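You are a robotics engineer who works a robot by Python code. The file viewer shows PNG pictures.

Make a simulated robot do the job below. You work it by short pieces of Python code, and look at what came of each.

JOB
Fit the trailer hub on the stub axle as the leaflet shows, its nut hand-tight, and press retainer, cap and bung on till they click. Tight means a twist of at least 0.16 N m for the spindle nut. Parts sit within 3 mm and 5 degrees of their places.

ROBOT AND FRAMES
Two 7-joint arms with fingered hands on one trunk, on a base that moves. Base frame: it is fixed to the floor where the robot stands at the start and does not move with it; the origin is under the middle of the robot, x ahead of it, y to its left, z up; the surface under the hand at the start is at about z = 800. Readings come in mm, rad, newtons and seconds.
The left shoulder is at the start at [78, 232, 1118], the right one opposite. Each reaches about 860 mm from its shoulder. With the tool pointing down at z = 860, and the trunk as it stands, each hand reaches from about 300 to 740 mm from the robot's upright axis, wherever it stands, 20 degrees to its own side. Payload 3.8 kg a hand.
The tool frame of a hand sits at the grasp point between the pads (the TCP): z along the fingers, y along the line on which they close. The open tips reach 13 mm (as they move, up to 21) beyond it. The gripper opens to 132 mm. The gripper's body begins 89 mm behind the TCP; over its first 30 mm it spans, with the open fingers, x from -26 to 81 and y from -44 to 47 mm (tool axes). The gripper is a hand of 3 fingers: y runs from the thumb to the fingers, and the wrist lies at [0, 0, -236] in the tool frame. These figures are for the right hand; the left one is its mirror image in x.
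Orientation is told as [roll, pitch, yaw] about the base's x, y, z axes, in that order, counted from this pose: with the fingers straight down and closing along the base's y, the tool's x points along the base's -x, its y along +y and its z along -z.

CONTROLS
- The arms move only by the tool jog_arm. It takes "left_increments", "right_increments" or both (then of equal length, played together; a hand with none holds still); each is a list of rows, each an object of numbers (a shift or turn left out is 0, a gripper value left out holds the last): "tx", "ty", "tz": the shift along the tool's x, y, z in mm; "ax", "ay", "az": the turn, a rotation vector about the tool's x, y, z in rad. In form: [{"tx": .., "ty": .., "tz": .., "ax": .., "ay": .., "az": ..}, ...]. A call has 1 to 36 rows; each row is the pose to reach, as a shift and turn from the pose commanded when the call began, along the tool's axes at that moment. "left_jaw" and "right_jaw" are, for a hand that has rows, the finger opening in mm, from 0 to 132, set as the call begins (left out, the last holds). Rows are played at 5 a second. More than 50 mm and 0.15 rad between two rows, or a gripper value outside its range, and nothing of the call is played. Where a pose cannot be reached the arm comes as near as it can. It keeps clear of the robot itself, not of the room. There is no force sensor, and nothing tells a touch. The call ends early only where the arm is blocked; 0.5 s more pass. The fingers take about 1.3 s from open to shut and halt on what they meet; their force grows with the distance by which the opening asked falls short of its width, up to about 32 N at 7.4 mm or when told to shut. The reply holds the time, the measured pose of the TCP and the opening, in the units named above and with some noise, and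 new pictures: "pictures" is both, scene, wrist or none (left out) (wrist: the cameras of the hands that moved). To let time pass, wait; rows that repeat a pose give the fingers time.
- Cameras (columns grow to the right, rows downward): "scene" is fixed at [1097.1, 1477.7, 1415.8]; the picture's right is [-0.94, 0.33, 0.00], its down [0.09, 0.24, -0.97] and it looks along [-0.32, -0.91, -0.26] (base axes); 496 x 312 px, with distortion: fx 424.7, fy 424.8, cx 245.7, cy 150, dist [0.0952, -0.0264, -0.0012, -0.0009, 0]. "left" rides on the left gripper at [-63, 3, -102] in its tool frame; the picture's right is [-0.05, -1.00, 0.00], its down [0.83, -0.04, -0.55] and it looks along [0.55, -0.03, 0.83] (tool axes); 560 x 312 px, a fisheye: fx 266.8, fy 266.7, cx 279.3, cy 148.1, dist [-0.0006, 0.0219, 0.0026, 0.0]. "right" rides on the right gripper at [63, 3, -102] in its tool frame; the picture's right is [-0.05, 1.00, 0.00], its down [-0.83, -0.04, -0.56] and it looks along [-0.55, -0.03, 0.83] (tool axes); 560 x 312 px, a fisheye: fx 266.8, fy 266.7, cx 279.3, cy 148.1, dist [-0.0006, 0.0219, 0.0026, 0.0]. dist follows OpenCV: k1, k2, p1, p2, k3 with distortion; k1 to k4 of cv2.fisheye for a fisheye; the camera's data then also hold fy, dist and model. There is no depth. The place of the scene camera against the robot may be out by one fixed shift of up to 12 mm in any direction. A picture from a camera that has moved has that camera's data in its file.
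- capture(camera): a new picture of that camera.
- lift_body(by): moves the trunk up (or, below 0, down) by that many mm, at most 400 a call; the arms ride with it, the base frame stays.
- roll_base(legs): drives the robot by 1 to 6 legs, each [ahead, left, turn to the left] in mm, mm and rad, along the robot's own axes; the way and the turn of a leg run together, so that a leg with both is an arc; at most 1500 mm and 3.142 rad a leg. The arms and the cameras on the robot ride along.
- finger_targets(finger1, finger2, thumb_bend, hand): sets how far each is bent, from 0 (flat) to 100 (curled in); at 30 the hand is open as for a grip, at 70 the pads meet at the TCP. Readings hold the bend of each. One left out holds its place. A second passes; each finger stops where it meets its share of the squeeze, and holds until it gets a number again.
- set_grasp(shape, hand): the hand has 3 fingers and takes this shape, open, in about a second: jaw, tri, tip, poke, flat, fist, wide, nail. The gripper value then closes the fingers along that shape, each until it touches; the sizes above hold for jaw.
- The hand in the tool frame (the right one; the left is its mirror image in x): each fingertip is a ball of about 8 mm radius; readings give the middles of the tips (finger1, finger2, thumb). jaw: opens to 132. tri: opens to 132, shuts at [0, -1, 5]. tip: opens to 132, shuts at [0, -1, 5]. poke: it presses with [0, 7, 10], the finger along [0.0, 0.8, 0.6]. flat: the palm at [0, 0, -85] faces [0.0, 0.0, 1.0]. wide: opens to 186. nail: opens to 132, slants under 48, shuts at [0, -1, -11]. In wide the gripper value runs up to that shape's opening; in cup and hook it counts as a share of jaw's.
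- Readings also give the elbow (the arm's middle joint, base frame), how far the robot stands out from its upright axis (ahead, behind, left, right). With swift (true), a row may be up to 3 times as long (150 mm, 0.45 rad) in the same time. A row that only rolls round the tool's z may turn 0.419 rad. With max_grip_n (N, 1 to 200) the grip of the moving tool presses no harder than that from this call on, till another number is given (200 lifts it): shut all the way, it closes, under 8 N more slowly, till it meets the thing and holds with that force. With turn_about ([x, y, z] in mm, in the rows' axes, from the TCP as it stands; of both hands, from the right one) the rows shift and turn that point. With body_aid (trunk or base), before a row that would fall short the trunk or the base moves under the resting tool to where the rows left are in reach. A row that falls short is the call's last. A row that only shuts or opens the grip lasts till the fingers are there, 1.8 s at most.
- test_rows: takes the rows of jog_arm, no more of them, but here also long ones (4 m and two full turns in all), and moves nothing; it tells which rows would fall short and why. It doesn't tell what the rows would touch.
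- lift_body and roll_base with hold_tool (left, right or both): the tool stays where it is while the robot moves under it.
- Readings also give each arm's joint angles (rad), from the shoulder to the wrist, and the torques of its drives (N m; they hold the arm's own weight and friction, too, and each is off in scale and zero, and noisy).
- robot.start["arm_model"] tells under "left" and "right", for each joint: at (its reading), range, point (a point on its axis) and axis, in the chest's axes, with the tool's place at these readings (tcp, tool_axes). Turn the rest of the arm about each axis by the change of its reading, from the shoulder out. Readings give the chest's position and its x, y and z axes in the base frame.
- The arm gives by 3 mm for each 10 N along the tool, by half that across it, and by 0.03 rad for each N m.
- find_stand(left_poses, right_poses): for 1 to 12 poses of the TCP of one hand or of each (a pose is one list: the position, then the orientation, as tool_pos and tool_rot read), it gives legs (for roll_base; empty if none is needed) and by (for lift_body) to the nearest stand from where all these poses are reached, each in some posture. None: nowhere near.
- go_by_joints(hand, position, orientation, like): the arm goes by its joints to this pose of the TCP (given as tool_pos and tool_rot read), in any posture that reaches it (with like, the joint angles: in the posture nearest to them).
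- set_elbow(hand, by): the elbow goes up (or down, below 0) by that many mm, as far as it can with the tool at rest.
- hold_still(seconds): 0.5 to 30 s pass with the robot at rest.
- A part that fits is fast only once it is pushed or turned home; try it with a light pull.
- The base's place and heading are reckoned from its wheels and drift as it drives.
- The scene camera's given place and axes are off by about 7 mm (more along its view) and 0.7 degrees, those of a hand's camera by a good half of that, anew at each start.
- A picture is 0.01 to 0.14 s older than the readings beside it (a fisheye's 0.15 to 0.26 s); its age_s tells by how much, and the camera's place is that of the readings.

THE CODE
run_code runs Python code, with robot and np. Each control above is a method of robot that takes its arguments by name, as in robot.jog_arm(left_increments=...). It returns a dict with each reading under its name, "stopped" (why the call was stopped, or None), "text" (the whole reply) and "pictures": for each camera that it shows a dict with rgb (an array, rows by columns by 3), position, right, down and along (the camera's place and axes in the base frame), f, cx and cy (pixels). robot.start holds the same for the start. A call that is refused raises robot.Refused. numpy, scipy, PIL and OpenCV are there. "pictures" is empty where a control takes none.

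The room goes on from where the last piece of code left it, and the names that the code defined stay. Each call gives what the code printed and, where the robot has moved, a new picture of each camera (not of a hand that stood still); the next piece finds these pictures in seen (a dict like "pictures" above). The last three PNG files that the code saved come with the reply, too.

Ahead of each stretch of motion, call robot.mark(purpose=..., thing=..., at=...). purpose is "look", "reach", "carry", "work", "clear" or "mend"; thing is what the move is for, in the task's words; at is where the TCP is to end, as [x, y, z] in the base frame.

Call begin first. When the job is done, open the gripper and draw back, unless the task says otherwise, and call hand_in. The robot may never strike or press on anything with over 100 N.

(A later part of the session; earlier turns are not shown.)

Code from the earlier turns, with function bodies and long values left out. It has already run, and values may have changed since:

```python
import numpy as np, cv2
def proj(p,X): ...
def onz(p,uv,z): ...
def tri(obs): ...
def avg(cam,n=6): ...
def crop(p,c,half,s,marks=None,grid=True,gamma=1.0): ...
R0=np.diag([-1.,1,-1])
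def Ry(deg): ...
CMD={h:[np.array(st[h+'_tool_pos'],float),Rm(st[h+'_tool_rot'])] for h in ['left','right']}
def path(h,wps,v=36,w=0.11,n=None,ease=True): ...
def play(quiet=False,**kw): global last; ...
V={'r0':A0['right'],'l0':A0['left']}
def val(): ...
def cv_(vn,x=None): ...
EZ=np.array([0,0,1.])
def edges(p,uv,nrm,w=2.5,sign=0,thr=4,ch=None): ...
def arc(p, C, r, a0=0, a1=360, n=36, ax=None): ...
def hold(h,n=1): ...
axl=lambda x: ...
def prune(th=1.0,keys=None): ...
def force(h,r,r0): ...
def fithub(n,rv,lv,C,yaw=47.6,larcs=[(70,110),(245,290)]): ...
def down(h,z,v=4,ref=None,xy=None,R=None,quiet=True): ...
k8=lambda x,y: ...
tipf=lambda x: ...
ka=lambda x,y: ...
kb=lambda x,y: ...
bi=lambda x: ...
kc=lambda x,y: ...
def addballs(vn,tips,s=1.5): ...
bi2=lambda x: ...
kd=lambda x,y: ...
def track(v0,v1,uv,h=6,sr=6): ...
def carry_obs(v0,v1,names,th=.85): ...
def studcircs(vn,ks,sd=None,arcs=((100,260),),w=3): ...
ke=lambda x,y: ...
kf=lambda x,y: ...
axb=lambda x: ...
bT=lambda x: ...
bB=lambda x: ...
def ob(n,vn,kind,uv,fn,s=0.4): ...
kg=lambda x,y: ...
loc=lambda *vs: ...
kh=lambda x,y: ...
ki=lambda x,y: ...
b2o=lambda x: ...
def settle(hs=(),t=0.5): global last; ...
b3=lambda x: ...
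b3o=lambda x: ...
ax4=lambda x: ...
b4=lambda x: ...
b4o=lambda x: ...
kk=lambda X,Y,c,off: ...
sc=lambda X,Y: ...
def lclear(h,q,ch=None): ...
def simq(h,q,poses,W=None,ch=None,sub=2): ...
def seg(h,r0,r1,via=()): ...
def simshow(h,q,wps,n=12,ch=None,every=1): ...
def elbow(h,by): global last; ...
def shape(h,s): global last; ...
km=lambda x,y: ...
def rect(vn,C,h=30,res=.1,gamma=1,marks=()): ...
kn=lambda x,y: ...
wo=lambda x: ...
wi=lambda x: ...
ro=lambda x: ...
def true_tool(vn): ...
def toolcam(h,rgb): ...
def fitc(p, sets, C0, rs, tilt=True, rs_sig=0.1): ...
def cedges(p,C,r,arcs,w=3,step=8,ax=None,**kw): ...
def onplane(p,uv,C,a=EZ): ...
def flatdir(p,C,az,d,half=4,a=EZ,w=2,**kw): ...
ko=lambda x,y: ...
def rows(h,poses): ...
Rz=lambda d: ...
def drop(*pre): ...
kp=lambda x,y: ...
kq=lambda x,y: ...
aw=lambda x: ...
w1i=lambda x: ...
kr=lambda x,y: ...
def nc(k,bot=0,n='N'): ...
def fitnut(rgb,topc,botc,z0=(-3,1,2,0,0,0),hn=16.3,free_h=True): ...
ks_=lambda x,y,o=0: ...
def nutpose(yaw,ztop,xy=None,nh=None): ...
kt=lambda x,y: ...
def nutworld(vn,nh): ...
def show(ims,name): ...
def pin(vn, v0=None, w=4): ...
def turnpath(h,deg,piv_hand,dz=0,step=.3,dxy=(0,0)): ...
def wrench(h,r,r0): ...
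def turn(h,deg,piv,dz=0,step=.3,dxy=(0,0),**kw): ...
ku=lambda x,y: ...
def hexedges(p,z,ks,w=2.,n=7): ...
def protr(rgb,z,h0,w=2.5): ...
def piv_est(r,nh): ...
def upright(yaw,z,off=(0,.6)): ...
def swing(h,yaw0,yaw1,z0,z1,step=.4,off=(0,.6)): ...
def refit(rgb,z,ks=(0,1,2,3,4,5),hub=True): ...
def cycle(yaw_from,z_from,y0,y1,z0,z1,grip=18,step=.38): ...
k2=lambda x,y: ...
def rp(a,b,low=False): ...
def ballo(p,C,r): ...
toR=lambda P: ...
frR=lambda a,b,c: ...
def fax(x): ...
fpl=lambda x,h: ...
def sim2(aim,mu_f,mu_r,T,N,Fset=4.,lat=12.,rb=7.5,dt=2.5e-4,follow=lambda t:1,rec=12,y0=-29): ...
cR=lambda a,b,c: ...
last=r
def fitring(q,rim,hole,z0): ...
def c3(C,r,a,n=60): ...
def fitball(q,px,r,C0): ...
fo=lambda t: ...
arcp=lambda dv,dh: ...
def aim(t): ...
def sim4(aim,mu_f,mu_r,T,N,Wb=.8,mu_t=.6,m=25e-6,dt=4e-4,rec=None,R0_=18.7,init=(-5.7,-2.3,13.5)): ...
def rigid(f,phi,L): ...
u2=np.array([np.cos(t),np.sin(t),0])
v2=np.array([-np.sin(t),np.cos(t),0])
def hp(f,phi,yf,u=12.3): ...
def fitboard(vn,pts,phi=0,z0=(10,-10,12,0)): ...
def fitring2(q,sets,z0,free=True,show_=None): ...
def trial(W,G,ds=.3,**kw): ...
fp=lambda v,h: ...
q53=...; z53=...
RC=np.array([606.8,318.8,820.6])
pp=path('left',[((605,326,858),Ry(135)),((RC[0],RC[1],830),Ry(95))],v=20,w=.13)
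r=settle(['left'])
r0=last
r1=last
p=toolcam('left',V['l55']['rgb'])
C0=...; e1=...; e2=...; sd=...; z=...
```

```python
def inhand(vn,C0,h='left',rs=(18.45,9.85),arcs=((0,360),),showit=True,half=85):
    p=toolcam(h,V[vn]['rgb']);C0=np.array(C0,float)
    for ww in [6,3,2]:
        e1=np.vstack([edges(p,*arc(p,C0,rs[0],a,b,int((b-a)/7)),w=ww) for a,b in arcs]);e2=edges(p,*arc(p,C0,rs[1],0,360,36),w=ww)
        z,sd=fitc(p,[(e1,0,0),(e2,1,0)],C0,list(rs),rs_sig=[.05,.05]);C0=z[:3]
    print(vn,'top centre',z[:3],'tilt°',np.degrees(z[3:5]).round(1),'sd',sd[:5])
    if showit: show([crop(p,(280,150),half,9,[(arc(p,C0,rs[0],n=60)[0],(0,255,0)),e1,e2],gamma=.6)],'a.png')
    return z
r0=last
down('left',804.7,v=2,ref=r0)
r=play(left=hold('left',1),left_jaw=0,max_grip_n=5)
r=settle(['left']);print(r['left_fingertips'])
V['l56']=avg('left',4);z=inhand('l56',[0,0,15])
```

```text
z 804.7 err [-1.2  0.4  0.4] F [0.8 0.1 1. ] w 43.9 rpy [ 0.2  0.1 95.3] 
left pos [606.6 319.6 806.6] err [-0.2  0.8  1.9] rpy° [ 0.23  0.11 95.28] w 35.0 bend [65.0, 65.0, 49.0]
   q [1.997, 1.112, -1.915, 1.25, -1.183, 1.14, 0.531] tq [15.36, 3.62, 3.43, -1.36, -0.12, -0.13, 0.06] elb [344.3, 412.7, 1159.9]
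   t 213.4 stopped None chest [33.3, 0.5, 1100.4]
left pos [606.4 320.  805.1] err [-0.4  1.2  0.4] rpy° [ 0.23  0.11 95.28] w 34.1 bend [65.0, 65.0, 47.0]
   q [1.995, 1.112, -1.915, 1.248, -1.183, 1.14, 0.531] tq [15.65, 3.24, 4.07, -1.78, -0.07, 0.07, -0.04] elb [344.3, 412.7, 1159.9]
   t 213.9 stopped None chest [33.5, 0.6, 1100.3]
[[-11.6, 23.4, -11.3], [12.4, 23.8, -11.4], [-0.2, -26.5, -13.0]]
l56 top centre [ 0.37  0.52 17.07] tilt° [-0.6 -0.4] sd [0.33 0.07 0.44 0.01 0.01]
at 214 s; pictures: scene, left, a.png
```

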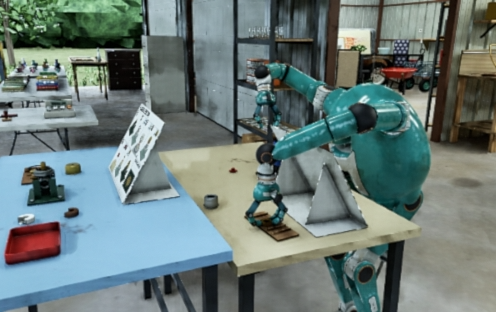

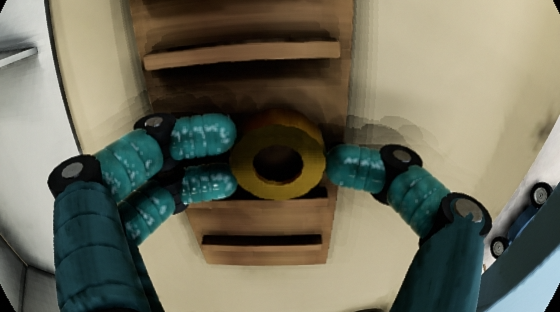

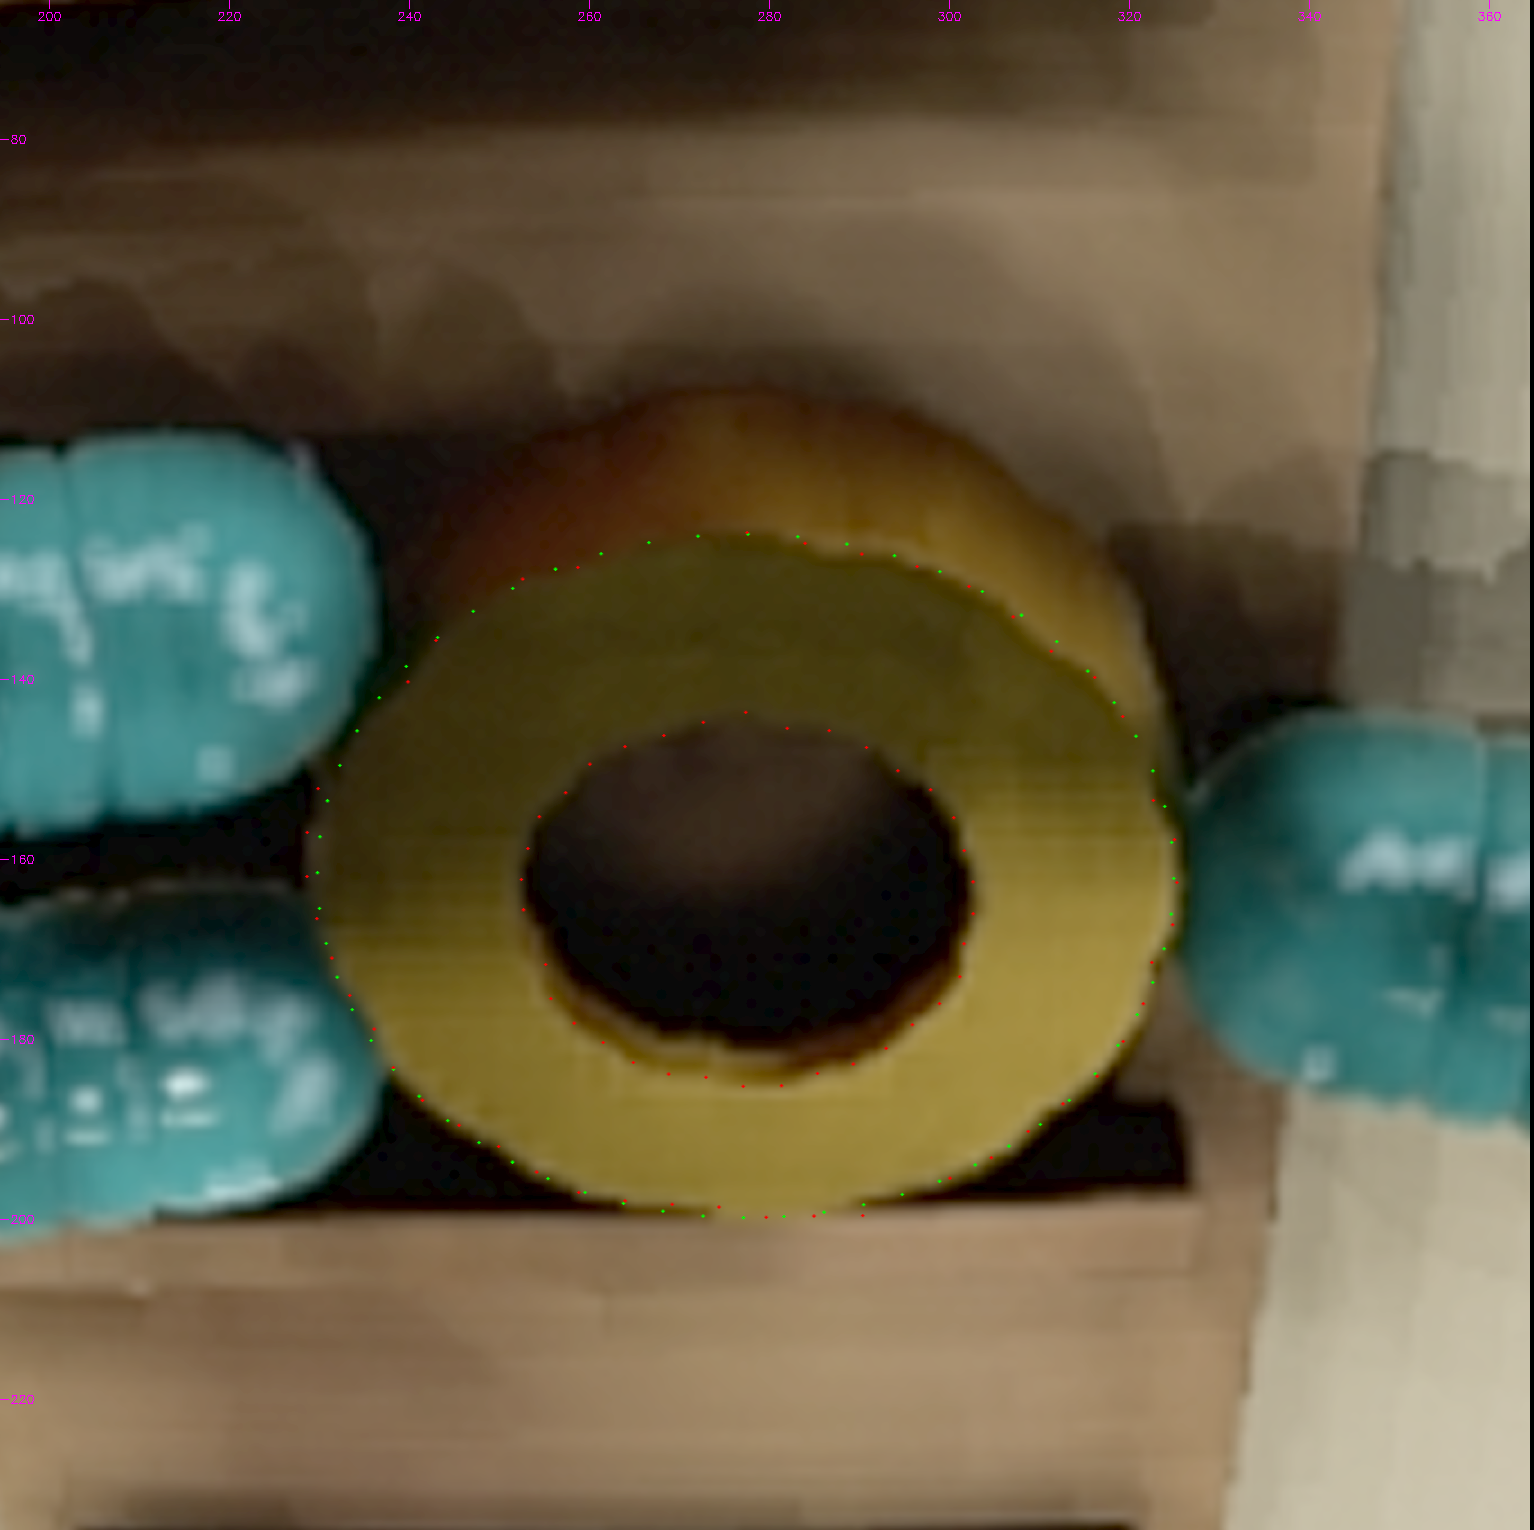

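```python
robot.mark(purpose='carry',thing='retainer',at=[364.7,-105.3,990])
r=play(left=path('left',[((RC[0],RC[1],816),None)],v=3.5));print(r['left_fingertips'])
V['l57']=avg('left',4);z=inhand('l57',[0,0,16],showit=False)
r=settle(['left']);print(r['left_fingertips'])
V['l58']=avg('left',4);z=inhand('l58',[0,0,16])
```

```text
left pos [606.1 320.6 816.9] err [-0.7  1.8  0.9] rpy° [ 0.23  0.11 95.28] w 32.8 bend [66.0, 66.0, 47.0]
   q [2.014, 1.122, -1.909, 1.255, -1.182, 1.162, 0.532] tq [16.18, 3.67, 4.23, -1.59, -0.01, 0.07, -0.02] elb [345.0, 412.7, 1162.1]
   t 215.4 stopped None chest [33.6, 0.6, 1100.3]
[[-12.1, 23.7, -11.1], [12.4, 23.8, -11.4], [-0.3, -26.5, -12.2]]
l57 top centre [ 0.37  0.68 16.56] tilt° [-0.4 -0.2] sd [0.33 0.07 0.45 0.01 0.01]
left pos [606.1 320.7 816.8] err [-0.7  1.9  0.8] rpy° [ 0.23  0.11 95.28] w 32.8 bend [66.0, 66.0, 47.0]
   q [2.014, 1.122, -1.909, 1.255, -1.182, 1.162, 0.531] tq [15.9, 3.37, 4.07, -1.48, -0.03, 0.03, -0.01] elb [345.0, 412.7, 1162.1]
   t 215.9 stopped None chest [33.6, 0.6, 1100.3]
[[-12.1, 23.7, -11.1], [12.4, 23.8, -11.4], [-0.3, -26.5, -12.2]]
l58 top centre [ 0.48  0.67 16.71] tilt° [-0.3 -0.4] sd [0.33 0.07 0.44 0.01 0.01]
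at 216 s; pictures: scene, left, a.png
```

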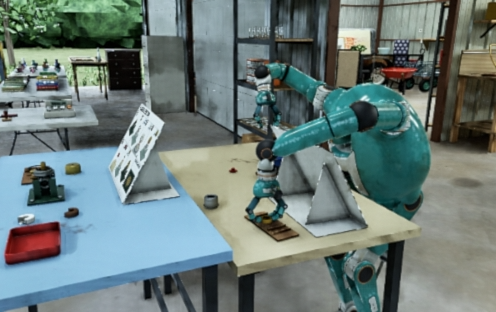

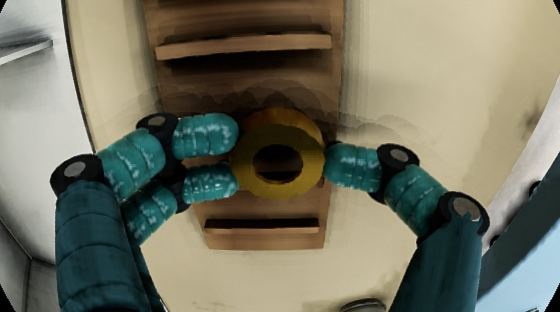

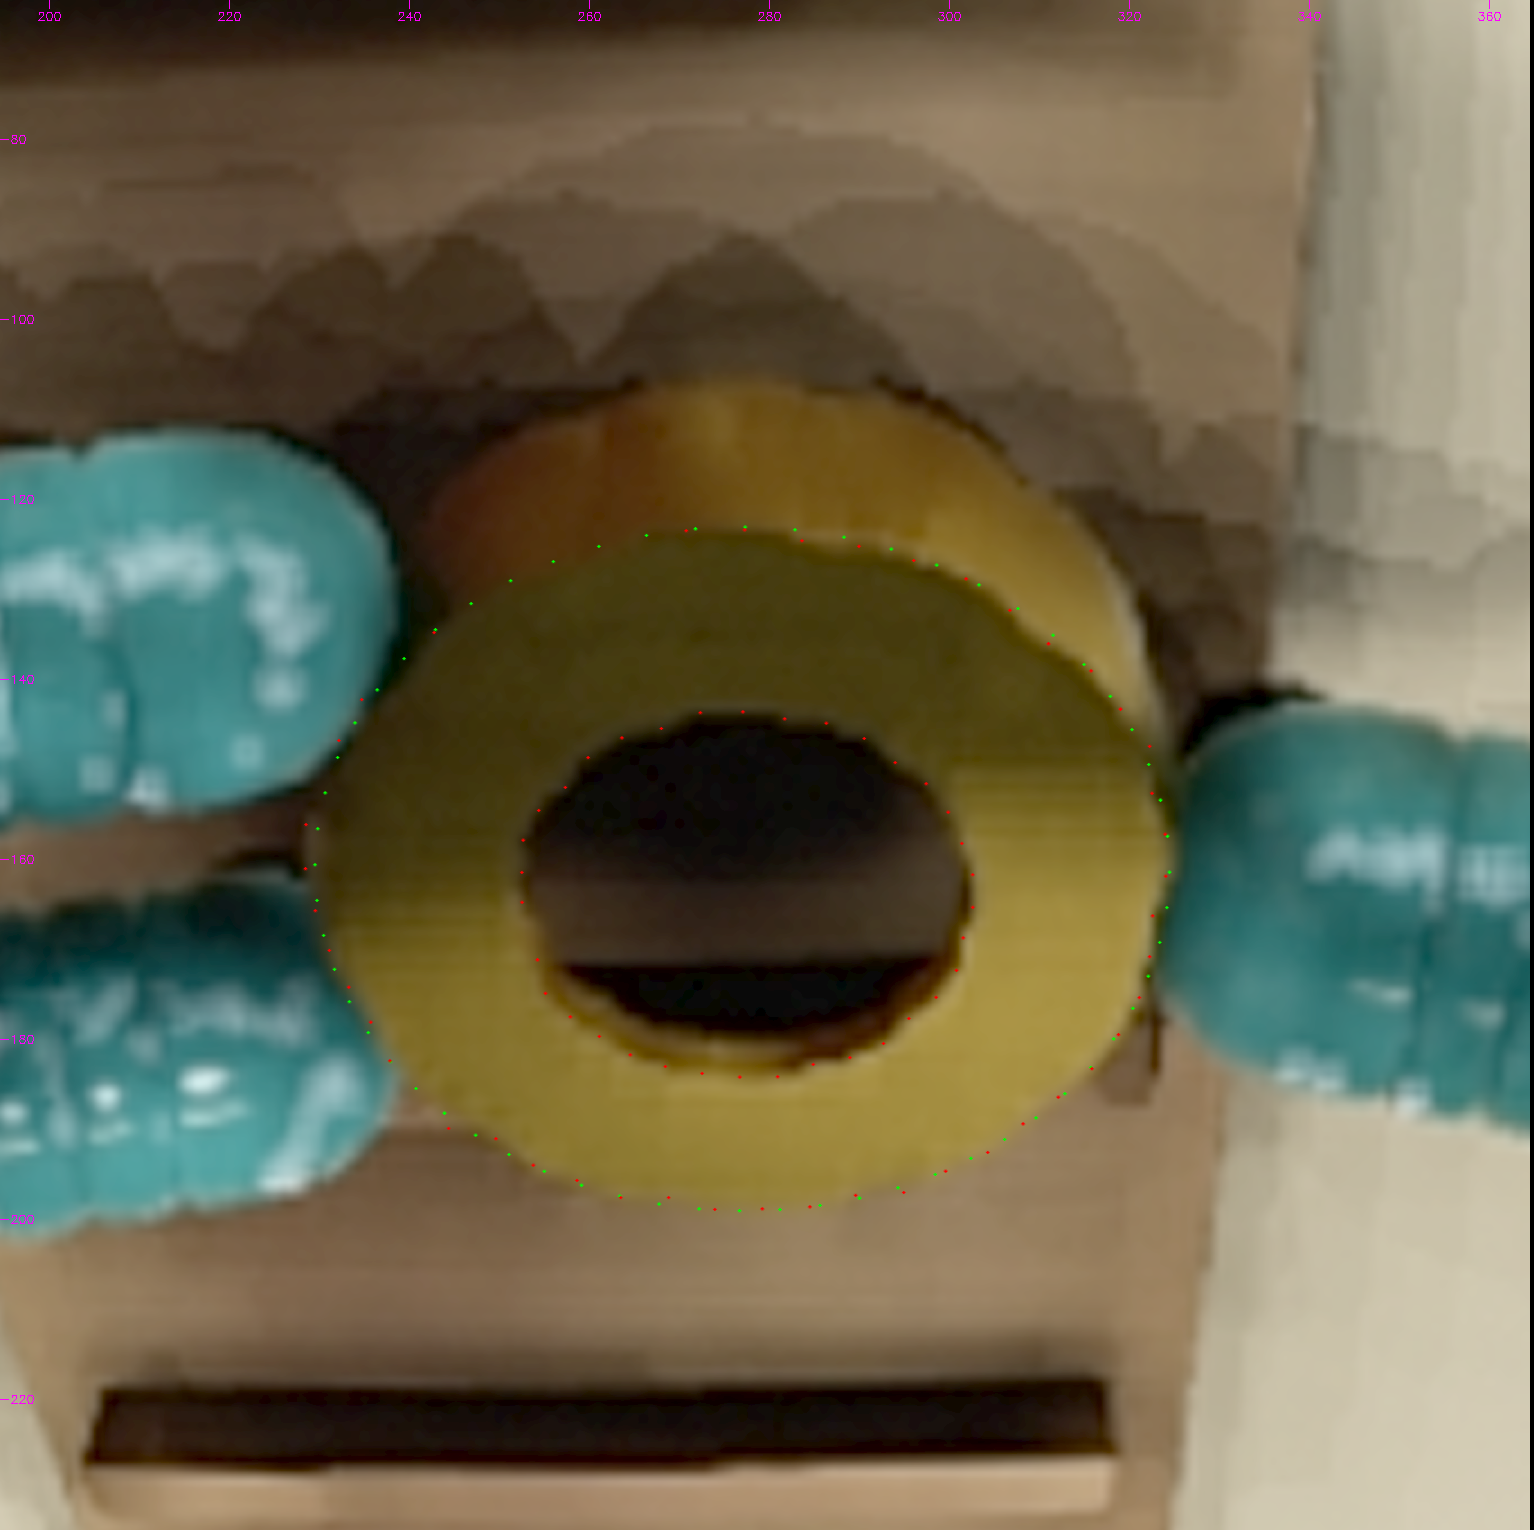

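```python
XY=np.array([365.4,-105.7])
wps=[((606.8,315,880),None),((596,235,1010),None),((565,105,1097),None),((470,5,1122),None),((385,-85,1070),None),((XY[0]+.5,XY[1]+1,1022),None),((XY[0],XY[1],994),None)]
pp=path('left',wps,v=29);print(len(pp))
r=play(left=pp)
r=settle(['left']);print(r['left_fingertips'])
V['l59']=avg('left',6);V['r39']=avg('right',6);z=inhand('l59',[0,0,16],showit=False)
show([crop(V['l59'],(280,140),95,5,gamma=.6),crop(V['r39'],(275,210),60,8,gamma=.6)],'a.png')
```

```text
32
left pos [ 363.6 -104.8  995. ] err [-1.8  0.9  1. ] rpy° [ 0.23  0.11 95.28] w 32.5 bend [66.0, 66.0, 47.0]
   q [2.615, 0.501, -1.681, 1.686, -0.935, 1.258, 1.646] tq [12.94, 5.57, 4.09, -2.55, -0.07, 0.0, -0.01] elb [337.8, 185.1, 1305.6]
   t 222.8 stopped None chest [33.9, -0.2, 1099.9]
left pos [ 363.5 -104.7  994.8] err [-1.9  1.   0.8] rpy° [ 0.23  0.11 95.28] w 32.5 bend [66.0, 66.0, 47.0]
   q [2.613, 0.501, -1.681, 1.686, -0.935, 1.257, 1.646] tq [13.21, 5.89, 4.1, -2.62, 0.01, 0.01, -0.04] elb [337.8, 185.1, 1305.6]
   t 223.3 stopped None chest [33.9, -0.2, 1099.9]
[[-12.1, 23.7, -11.1], [12.4, 23.8, -11.4], [-0.3, -26.5, -12.2]]
l59 top centre [ 1.01  0.66 17.74] tilt° [ 0.2 -2.2] sd [0.36 0.07 0.5  0.01 0.01]
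at 223 s; pictures: scene, left, a.png
```

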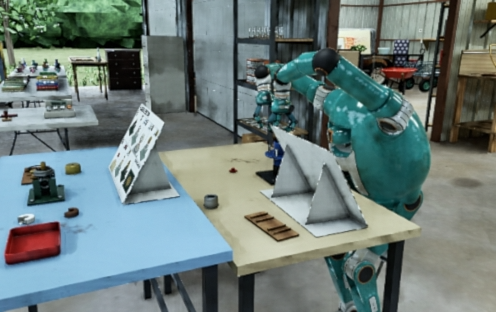

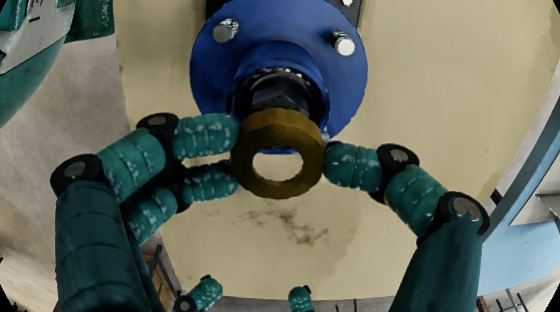

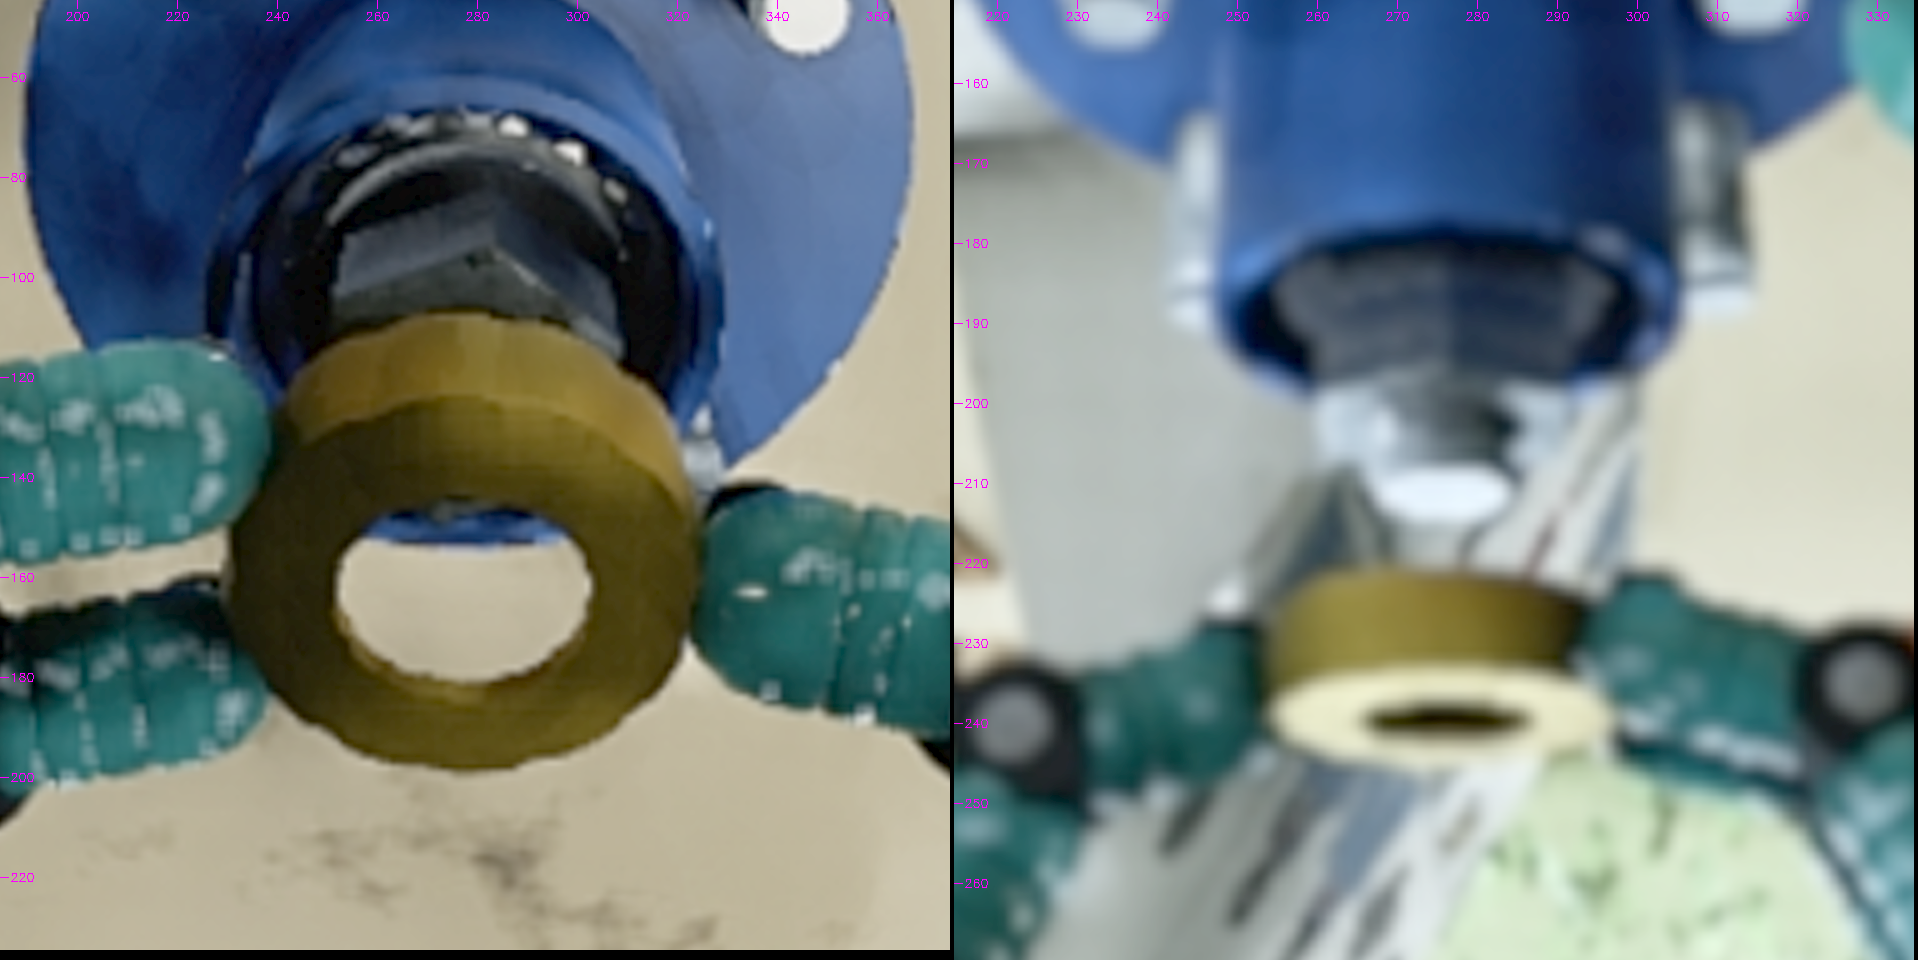

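```python
pin('l59');Pt,Rt=true_tool('l59');ih=np.array([.6,.66,16.8]);print('tool',Pt,'ring',Pt+Rt@R0@ih,'tip',val()['tip'])
r0=last
down('left',974.5,v=6,ref=r0)
r=settle(['left'])
V['l60']=avg('left',6);V['r40']=avg('right',6);z=inhand('l60',[.5,.6,16.8],showit=False)
pin('l60');Pt,Rt=true_tool('l60');print('tool',Pt,'ring',Pt+Rt@R0@z[:3])
show([crop(V['l60'],(280,150),60,8,gamma=.6),crop(V['r40'],(275,205),40,12,gamma=.6)],'a.png')
```

```text
rms {'sc0@l59': 0.24, 'sc1@l59': 0.24}
v_l59 [ 0.22  1.77 -1.62 -1.63  1.28 -1.28] +- [0.58 0.53 0.35 3.55 3.33 2.17]
tool [ 365.29 -104.82  996.1 ] ring [ 364.6  -104.25 1012.9 ] tip [ 364.8  -105.04  985.11]
z 974.5 err [-0.1  1.9 -0.8] F [-0.1 -0.   0.5] w 32.5 rpy [ 0.2  0.1 95.3] 
left pos [ 365.3 -103.8  973.9] err [-0.1  1.9 -0.6] rpy° [ 0.23  0.11 95.28] w 32.5 bend [66.0, 66.0, 47.0]
   q [2.588, 0.489, -1.702, 1.71, -0.967, 1.215, 1.665] tq [13.52, 5.84, 4.06, -2.34, -0.01, 0.03, -0.02] elb [344.7, 177.7, 1298.8]
   t 225.0 stopped None chest [33.9, -0.2, 1099.9]
l60 top centre [ 0.    0.66 16.11] tilt° [-0.1 -0.2] sd [0.36 0.07 0.49 0.01 0.01]
rms {'sc0@l60': 0.24, 'sc1@l60': 0.27}
v_l60 [ 0.22  1.48 -0.56 -1.68  0.73 -0.9 ] +- [0.53 0.47 0.28 3.64 3.44 2.02]
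tool [ 365.38 -103.9   975.29] ring [ 364.75 -103.93  991.4 ]
at 225 s; pictures: scene, left, a.png
```

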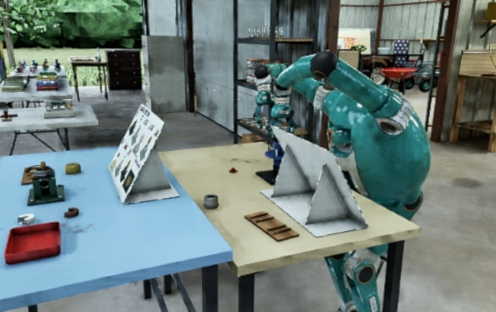

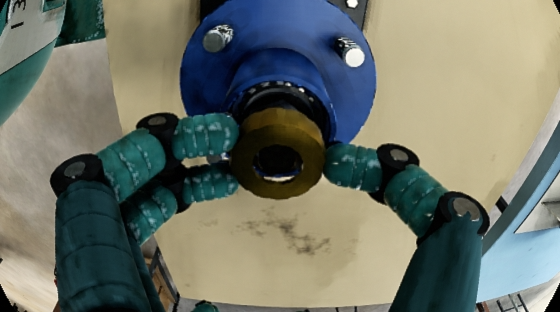

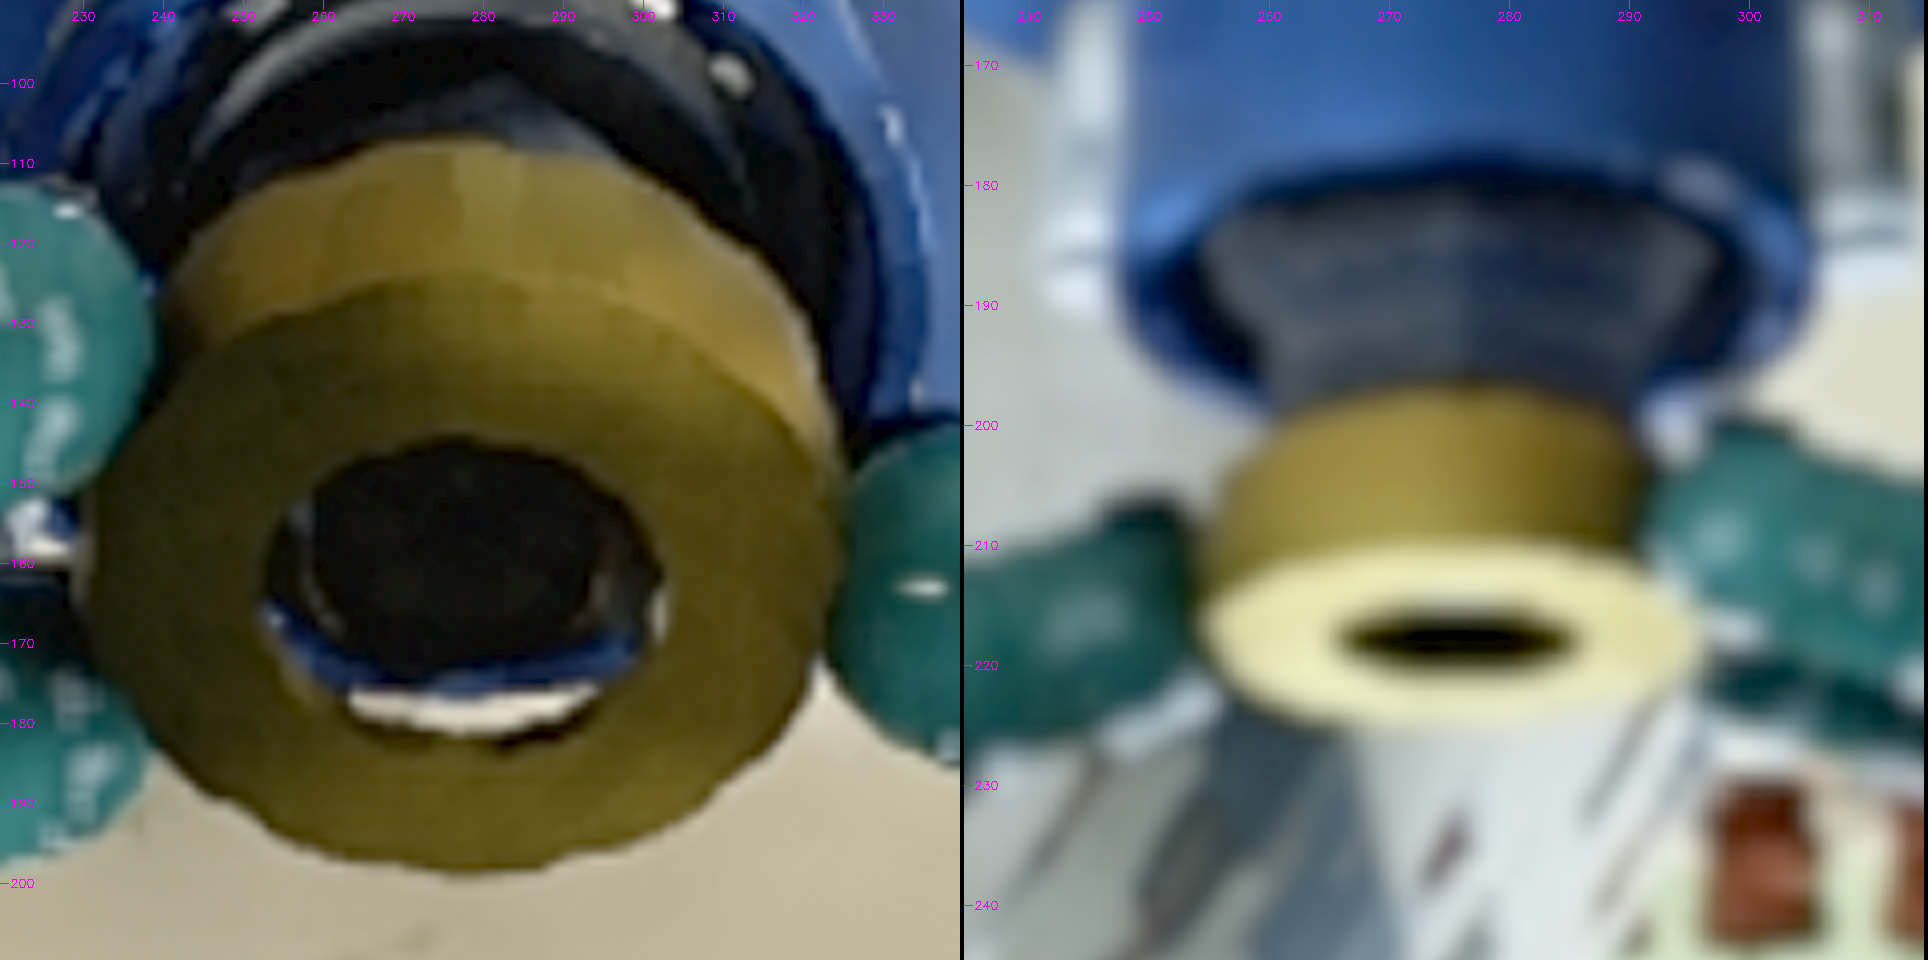

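```python
x=val();tip=x['tip']
pr=cv_('r27');pl=cv_('l60')
d0=np.array([275.6,211.0])-proj(pr,tip)[0];print(d0)
pt=toolcam('left',V['l60']['rgb']);uvl=proj(pt,z[:3])[0]
print(tri([(pr,np.array([275.8,217.5])-d0),(pl,uvl)]))
r0=last
down('left',969,v=1.6,ref=r0,xy=XY+[0,-1.0])
down('left',965,v=1.6,ref=r0)
r=settle(['left']);print(force('left',r,r0),r['left_fingertips'])
V['l61']=avg('left',6);V['r41']=avg('right',6);z=inhand('l61',[.5,.6,16.8],showit=False)
pin('l61');Pt,Rt=true_tool('l61');print('tool',Pt,'ring',Pt+Rt@R0@z[:3])
show([crop(V['l61'],(280,150),60,8,gamma=.6),crop(V['r41'],(275,205),40,12,gamma=.6)],'a.png')
```

```text
[ 0.13 -0.41]
(array([ 364.71, -104.08,  991.21]), [array([-0.1,  0. ]), array([-0.2, -0. ])])
z 969.0 err [0.1 0.9 1.6] F [-0.2  0.5  1.1] w 32.5 rpy [ 0.2  0.1 95.3] 
z 965.0 err [-0.2  1.1  0.9] F [-0.1  0.4  1.2] w 32.5 rpy [ 0.2  0.1 95.3] 
left pos [ 365.1 -105.5  965.8] err [-0.3  1.2  0.8] rpy° [ 0.23  0.11 95.28] w 32.5 bend [66.0, 66.0, 47.0]
   q [2.578, 0.476, -1.71, 1.71, -0.979, 1.199, 1.672] tq [13.58, 5.56, 4.58, -2.66, -0.08, -0.02, -0.01] elb [345.6, 175.6, 1295.8]
   t 227.7 stopped None chest [33.9, -0.2, 1099.9]
[-0.2   0.36 -0.64] [[-12.1, 23.7, -11.1], [12.4, 23.8, -11.4], [-0.3, -26.5, -12.2]]
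l61 top centre [ 0.19  0.88 16.59] tilt° [-0.7 -0.5] sd [0.38 0.07 0.52 0.01 0.01]
rms {'sc0@l61': 0.29, 'sc1@l61': 0.32}
v_l61 [ 0.43 -0.01 -1.8   0.95  0.08  2.08] +- [0.51 0.45 0.26 3.68 3.47 1.99]
tool [ 365.53 -105.92  966.33] ring [ 364.67 -105.82  982.92]
at 228 s; pictures: scene, left, a.png
```

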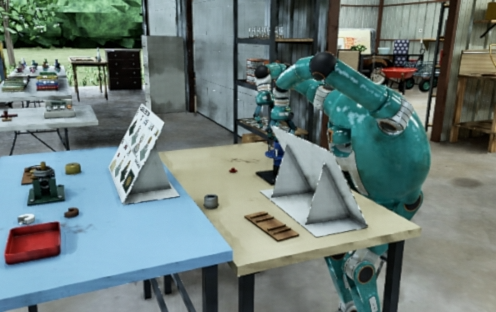

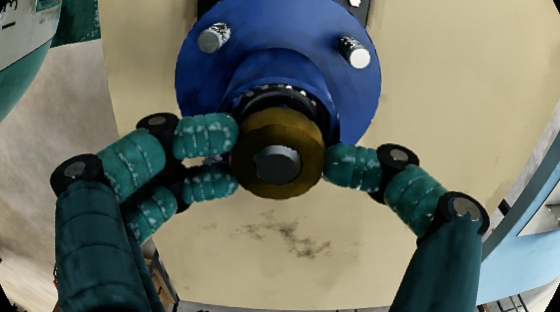

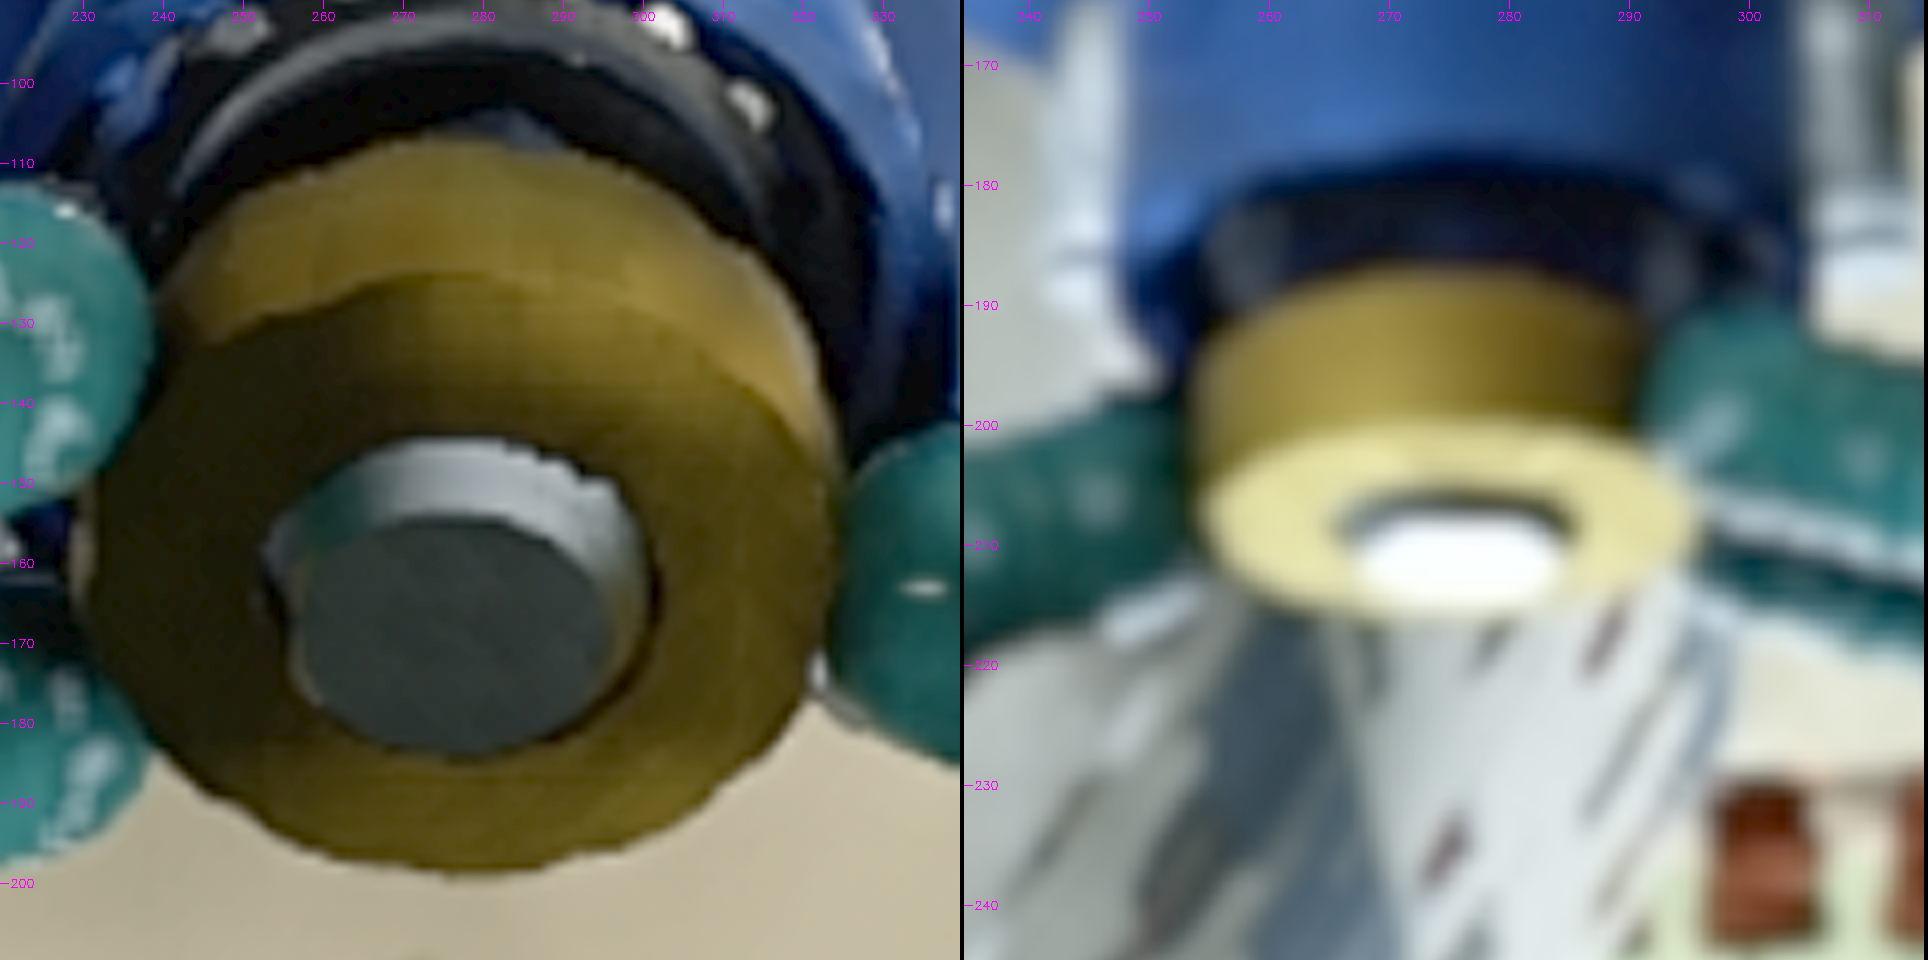

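```python
def chk(vl,vr,C0=[.5,.6,16.8]):
    V[vl]=avg('left',6);V[vr]=avg('right',6);z=inhand(vl,C0,showit=False,arcs=((0,50),(130,230),(310,360)) if False else ((0,360),))
    pin(vl);Pt,Rt=true_tool(vl);print('tool',Pt,'ring',Pt+Rt@R0@z[:3]);return z
r0=last
down('left',962,v=1.2,ref=r0,xy=CMD['left'][0][:2]+[0,.4])
down('left',959.5,v=1.,ref=r0)
r=settle(['left']);print(force('left',r,r0),r['left_fingertips'])
z=chk('l62','r42')
show([crop(V['l62'],(280,150),60,8,gamma=.6),crop(V['r42'],(275,205),40,12,gamma=.6)],'a.png')
```

```text
z 962.0 err [-0.6 -0.1  0.8] F [-0.1  0.1  3.7] w 32.5 rpy [ 0.2  0.1 95.3] 
z 959.5 err [0.3 0.8 2.2] F [-0.6  0.7  4.4] w 32.7 rpy [ 0.2  0.1 95.3] 
left pos [ 365.7 -105.5  961.6] err [0.3 0.8 2.1] rpy° [ 0.23  0.11 95.28] w 32.7 bend [66.0, 66.0, 47.0]
   q [2.573, 0.473, -1.716, 1.716, -0.986, 1.192, 1.677] tq [12.72, 5.07, 3.71, -2.45, -0.14, -0.15, 0.0] elb [345.0, 179.9, 1292.2]
   t 230.2 stopped None chest [33.7, -0.1, 1099.9]
[-0.38  0.5   2.96] [[-12.1, 23.7, -11.1], [11.7, 22.7, -10.6], [-0.3, -26.5, -12.2]]
l62 top centre [ 0.66  0.87 18.26] tilt° [-0.6 -2. ] sd [0.38 0.07 0.5  0.01 0.01]
rms {'sc0@l62': 0.31, 'sc1@l62': 0.31}
v_l62 [ 0.6   0.78 -0.03 -0.87  0.92  0.04] +- [0.5  0.43 0.25 3.7  3.49 1.95]
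tool [ 365.23 -105.59  962.3 ] ring [ 364.34 -104.99  980.55]
at 230 s; pictures: scene, left, a.png
```

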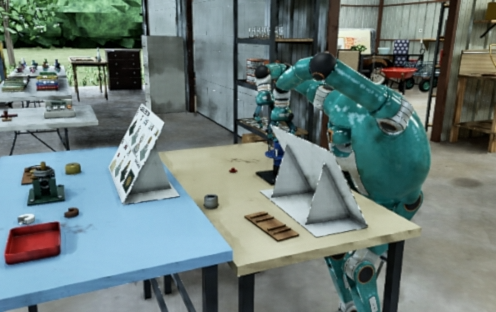

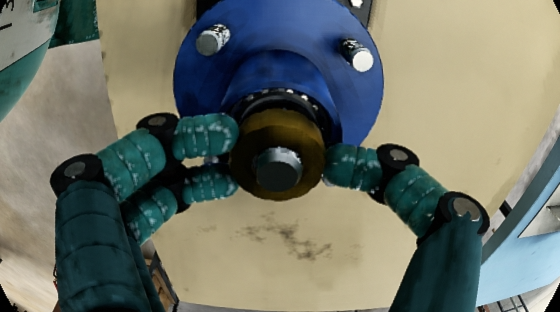

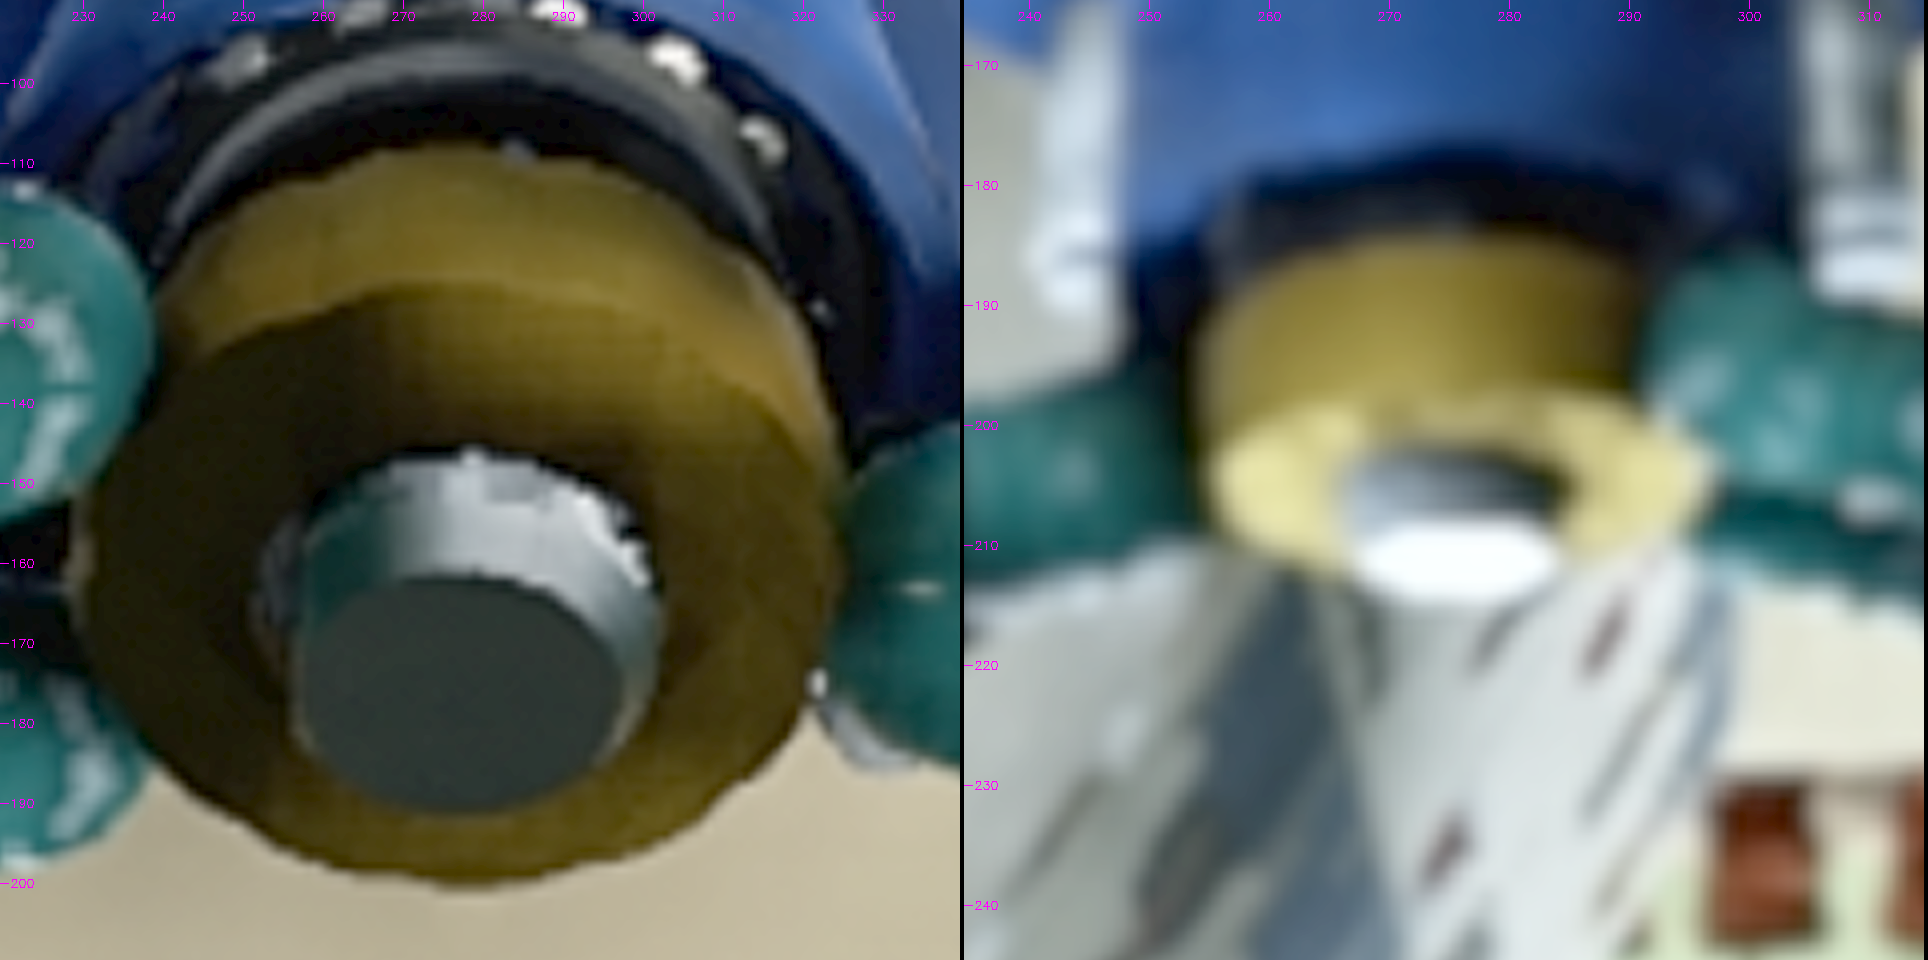

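```python
robot.mark(purpose='work',thing='retainer',at=[365.4,-106.3,955])
r=play(left=hold('left',2),left_jaw=0,max_grip_n=30);print(r['left_fingertips'],force('left',r,r0))
for zz in [957.5,955.5]:
    F,e=down('left',zz,v=1.,ref=r0);print(last['left_fingertips'])
r=settle(['left']);print(force('left',r,r0),r['left_fingertips'])
z=chk('l63','r43',[.5,.6,18.5])
show([crop(V['l63'],(280,150),60,8,gamma=.6),crop(V['r43'],(275,205),40,12,gamma=.6)],'a.png')
```

```text
left pos [ 366.2 -105.5  961.5] err [0.8 0.8 2. ] rpy° [ 0.17  0.11 95.28] w 30.0 bend [67.0, 67.0, 49.0]
   q [2.573, 0.473, -1.716, 1.716, -0.988, 1.19, 1.679] tq [12.82, 4.7, 3.45, -1.74, 0.04, -0.13, 0.05] elb [345.0, 179.9, 1292.2]
   t 230.9 stopped None chest [33.7, -0.1, 1100.0]
[[-12.0, 22.7, -11.0], [11.6, 21.8, -11.6], [-0.1, -24.6, -12.3]] [0.51 0.31 3.85]
z 957.5 err [0.2 0.1 3.9] F [0.5 0.5 7.5] w 29.6 rpy [-0.1  0.3 95.2] 
[[-12.0, 22.7, -11.0], [11.6, 21.8, -11.6], [0.5, -23.6, -13.7]]
z 955.5 err [-1.3  0.6  4.2] F [0.5 2.1 9.9] w 30.0 rpy [ 0.1  0.2 95.2] 
[[-11.2, 22.0, -11.8], [11.6, 21.8, -11.6], [0.5, -23.6, -13.7]]
left pos [ 364.2 -105.8  959.6] err [-1.2  0.5  4.1] rpy° [ 0.17  0.17 95.11] w 30.0 bend [67.0, 67.0, 48.0]
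   q [2.569, 0.471, -1.716, 1.714, -0.99, 1.189, 1.677] tq [10.31, 3.27, 2.87, -1.27, 0.08, -0.57, -0.02] elb [345.6, 181.4, 1291.2]
   t 232.9 stopped None chest [33.6, 0.2, 1100.0]
[0.68 2.26 9.57] [[-11.2, 22.0, -11.8], [11.6, 21.8, -11.6], [0.5, -23.6, -13.7]]
l63 top centre [ 0.49  1.22 19.09] tilt° [-1.1 -1.3] sd [0.36 0.06 0.47 0.01 0.01]
rms {'sc0@l63': 0.29, 'sc1@l63': 0.32}
v_l63 [ 0.25  1.16 -1.35 -0.71  0.7   0.06] +- [0.49 0.43 0.24 3.71 3.5  1.9 ]
tool [ 365.67 -105.81  960.94] ring [ 364.48 -105.33  980.03]
at 233 s; pictures: scene, a.png
```

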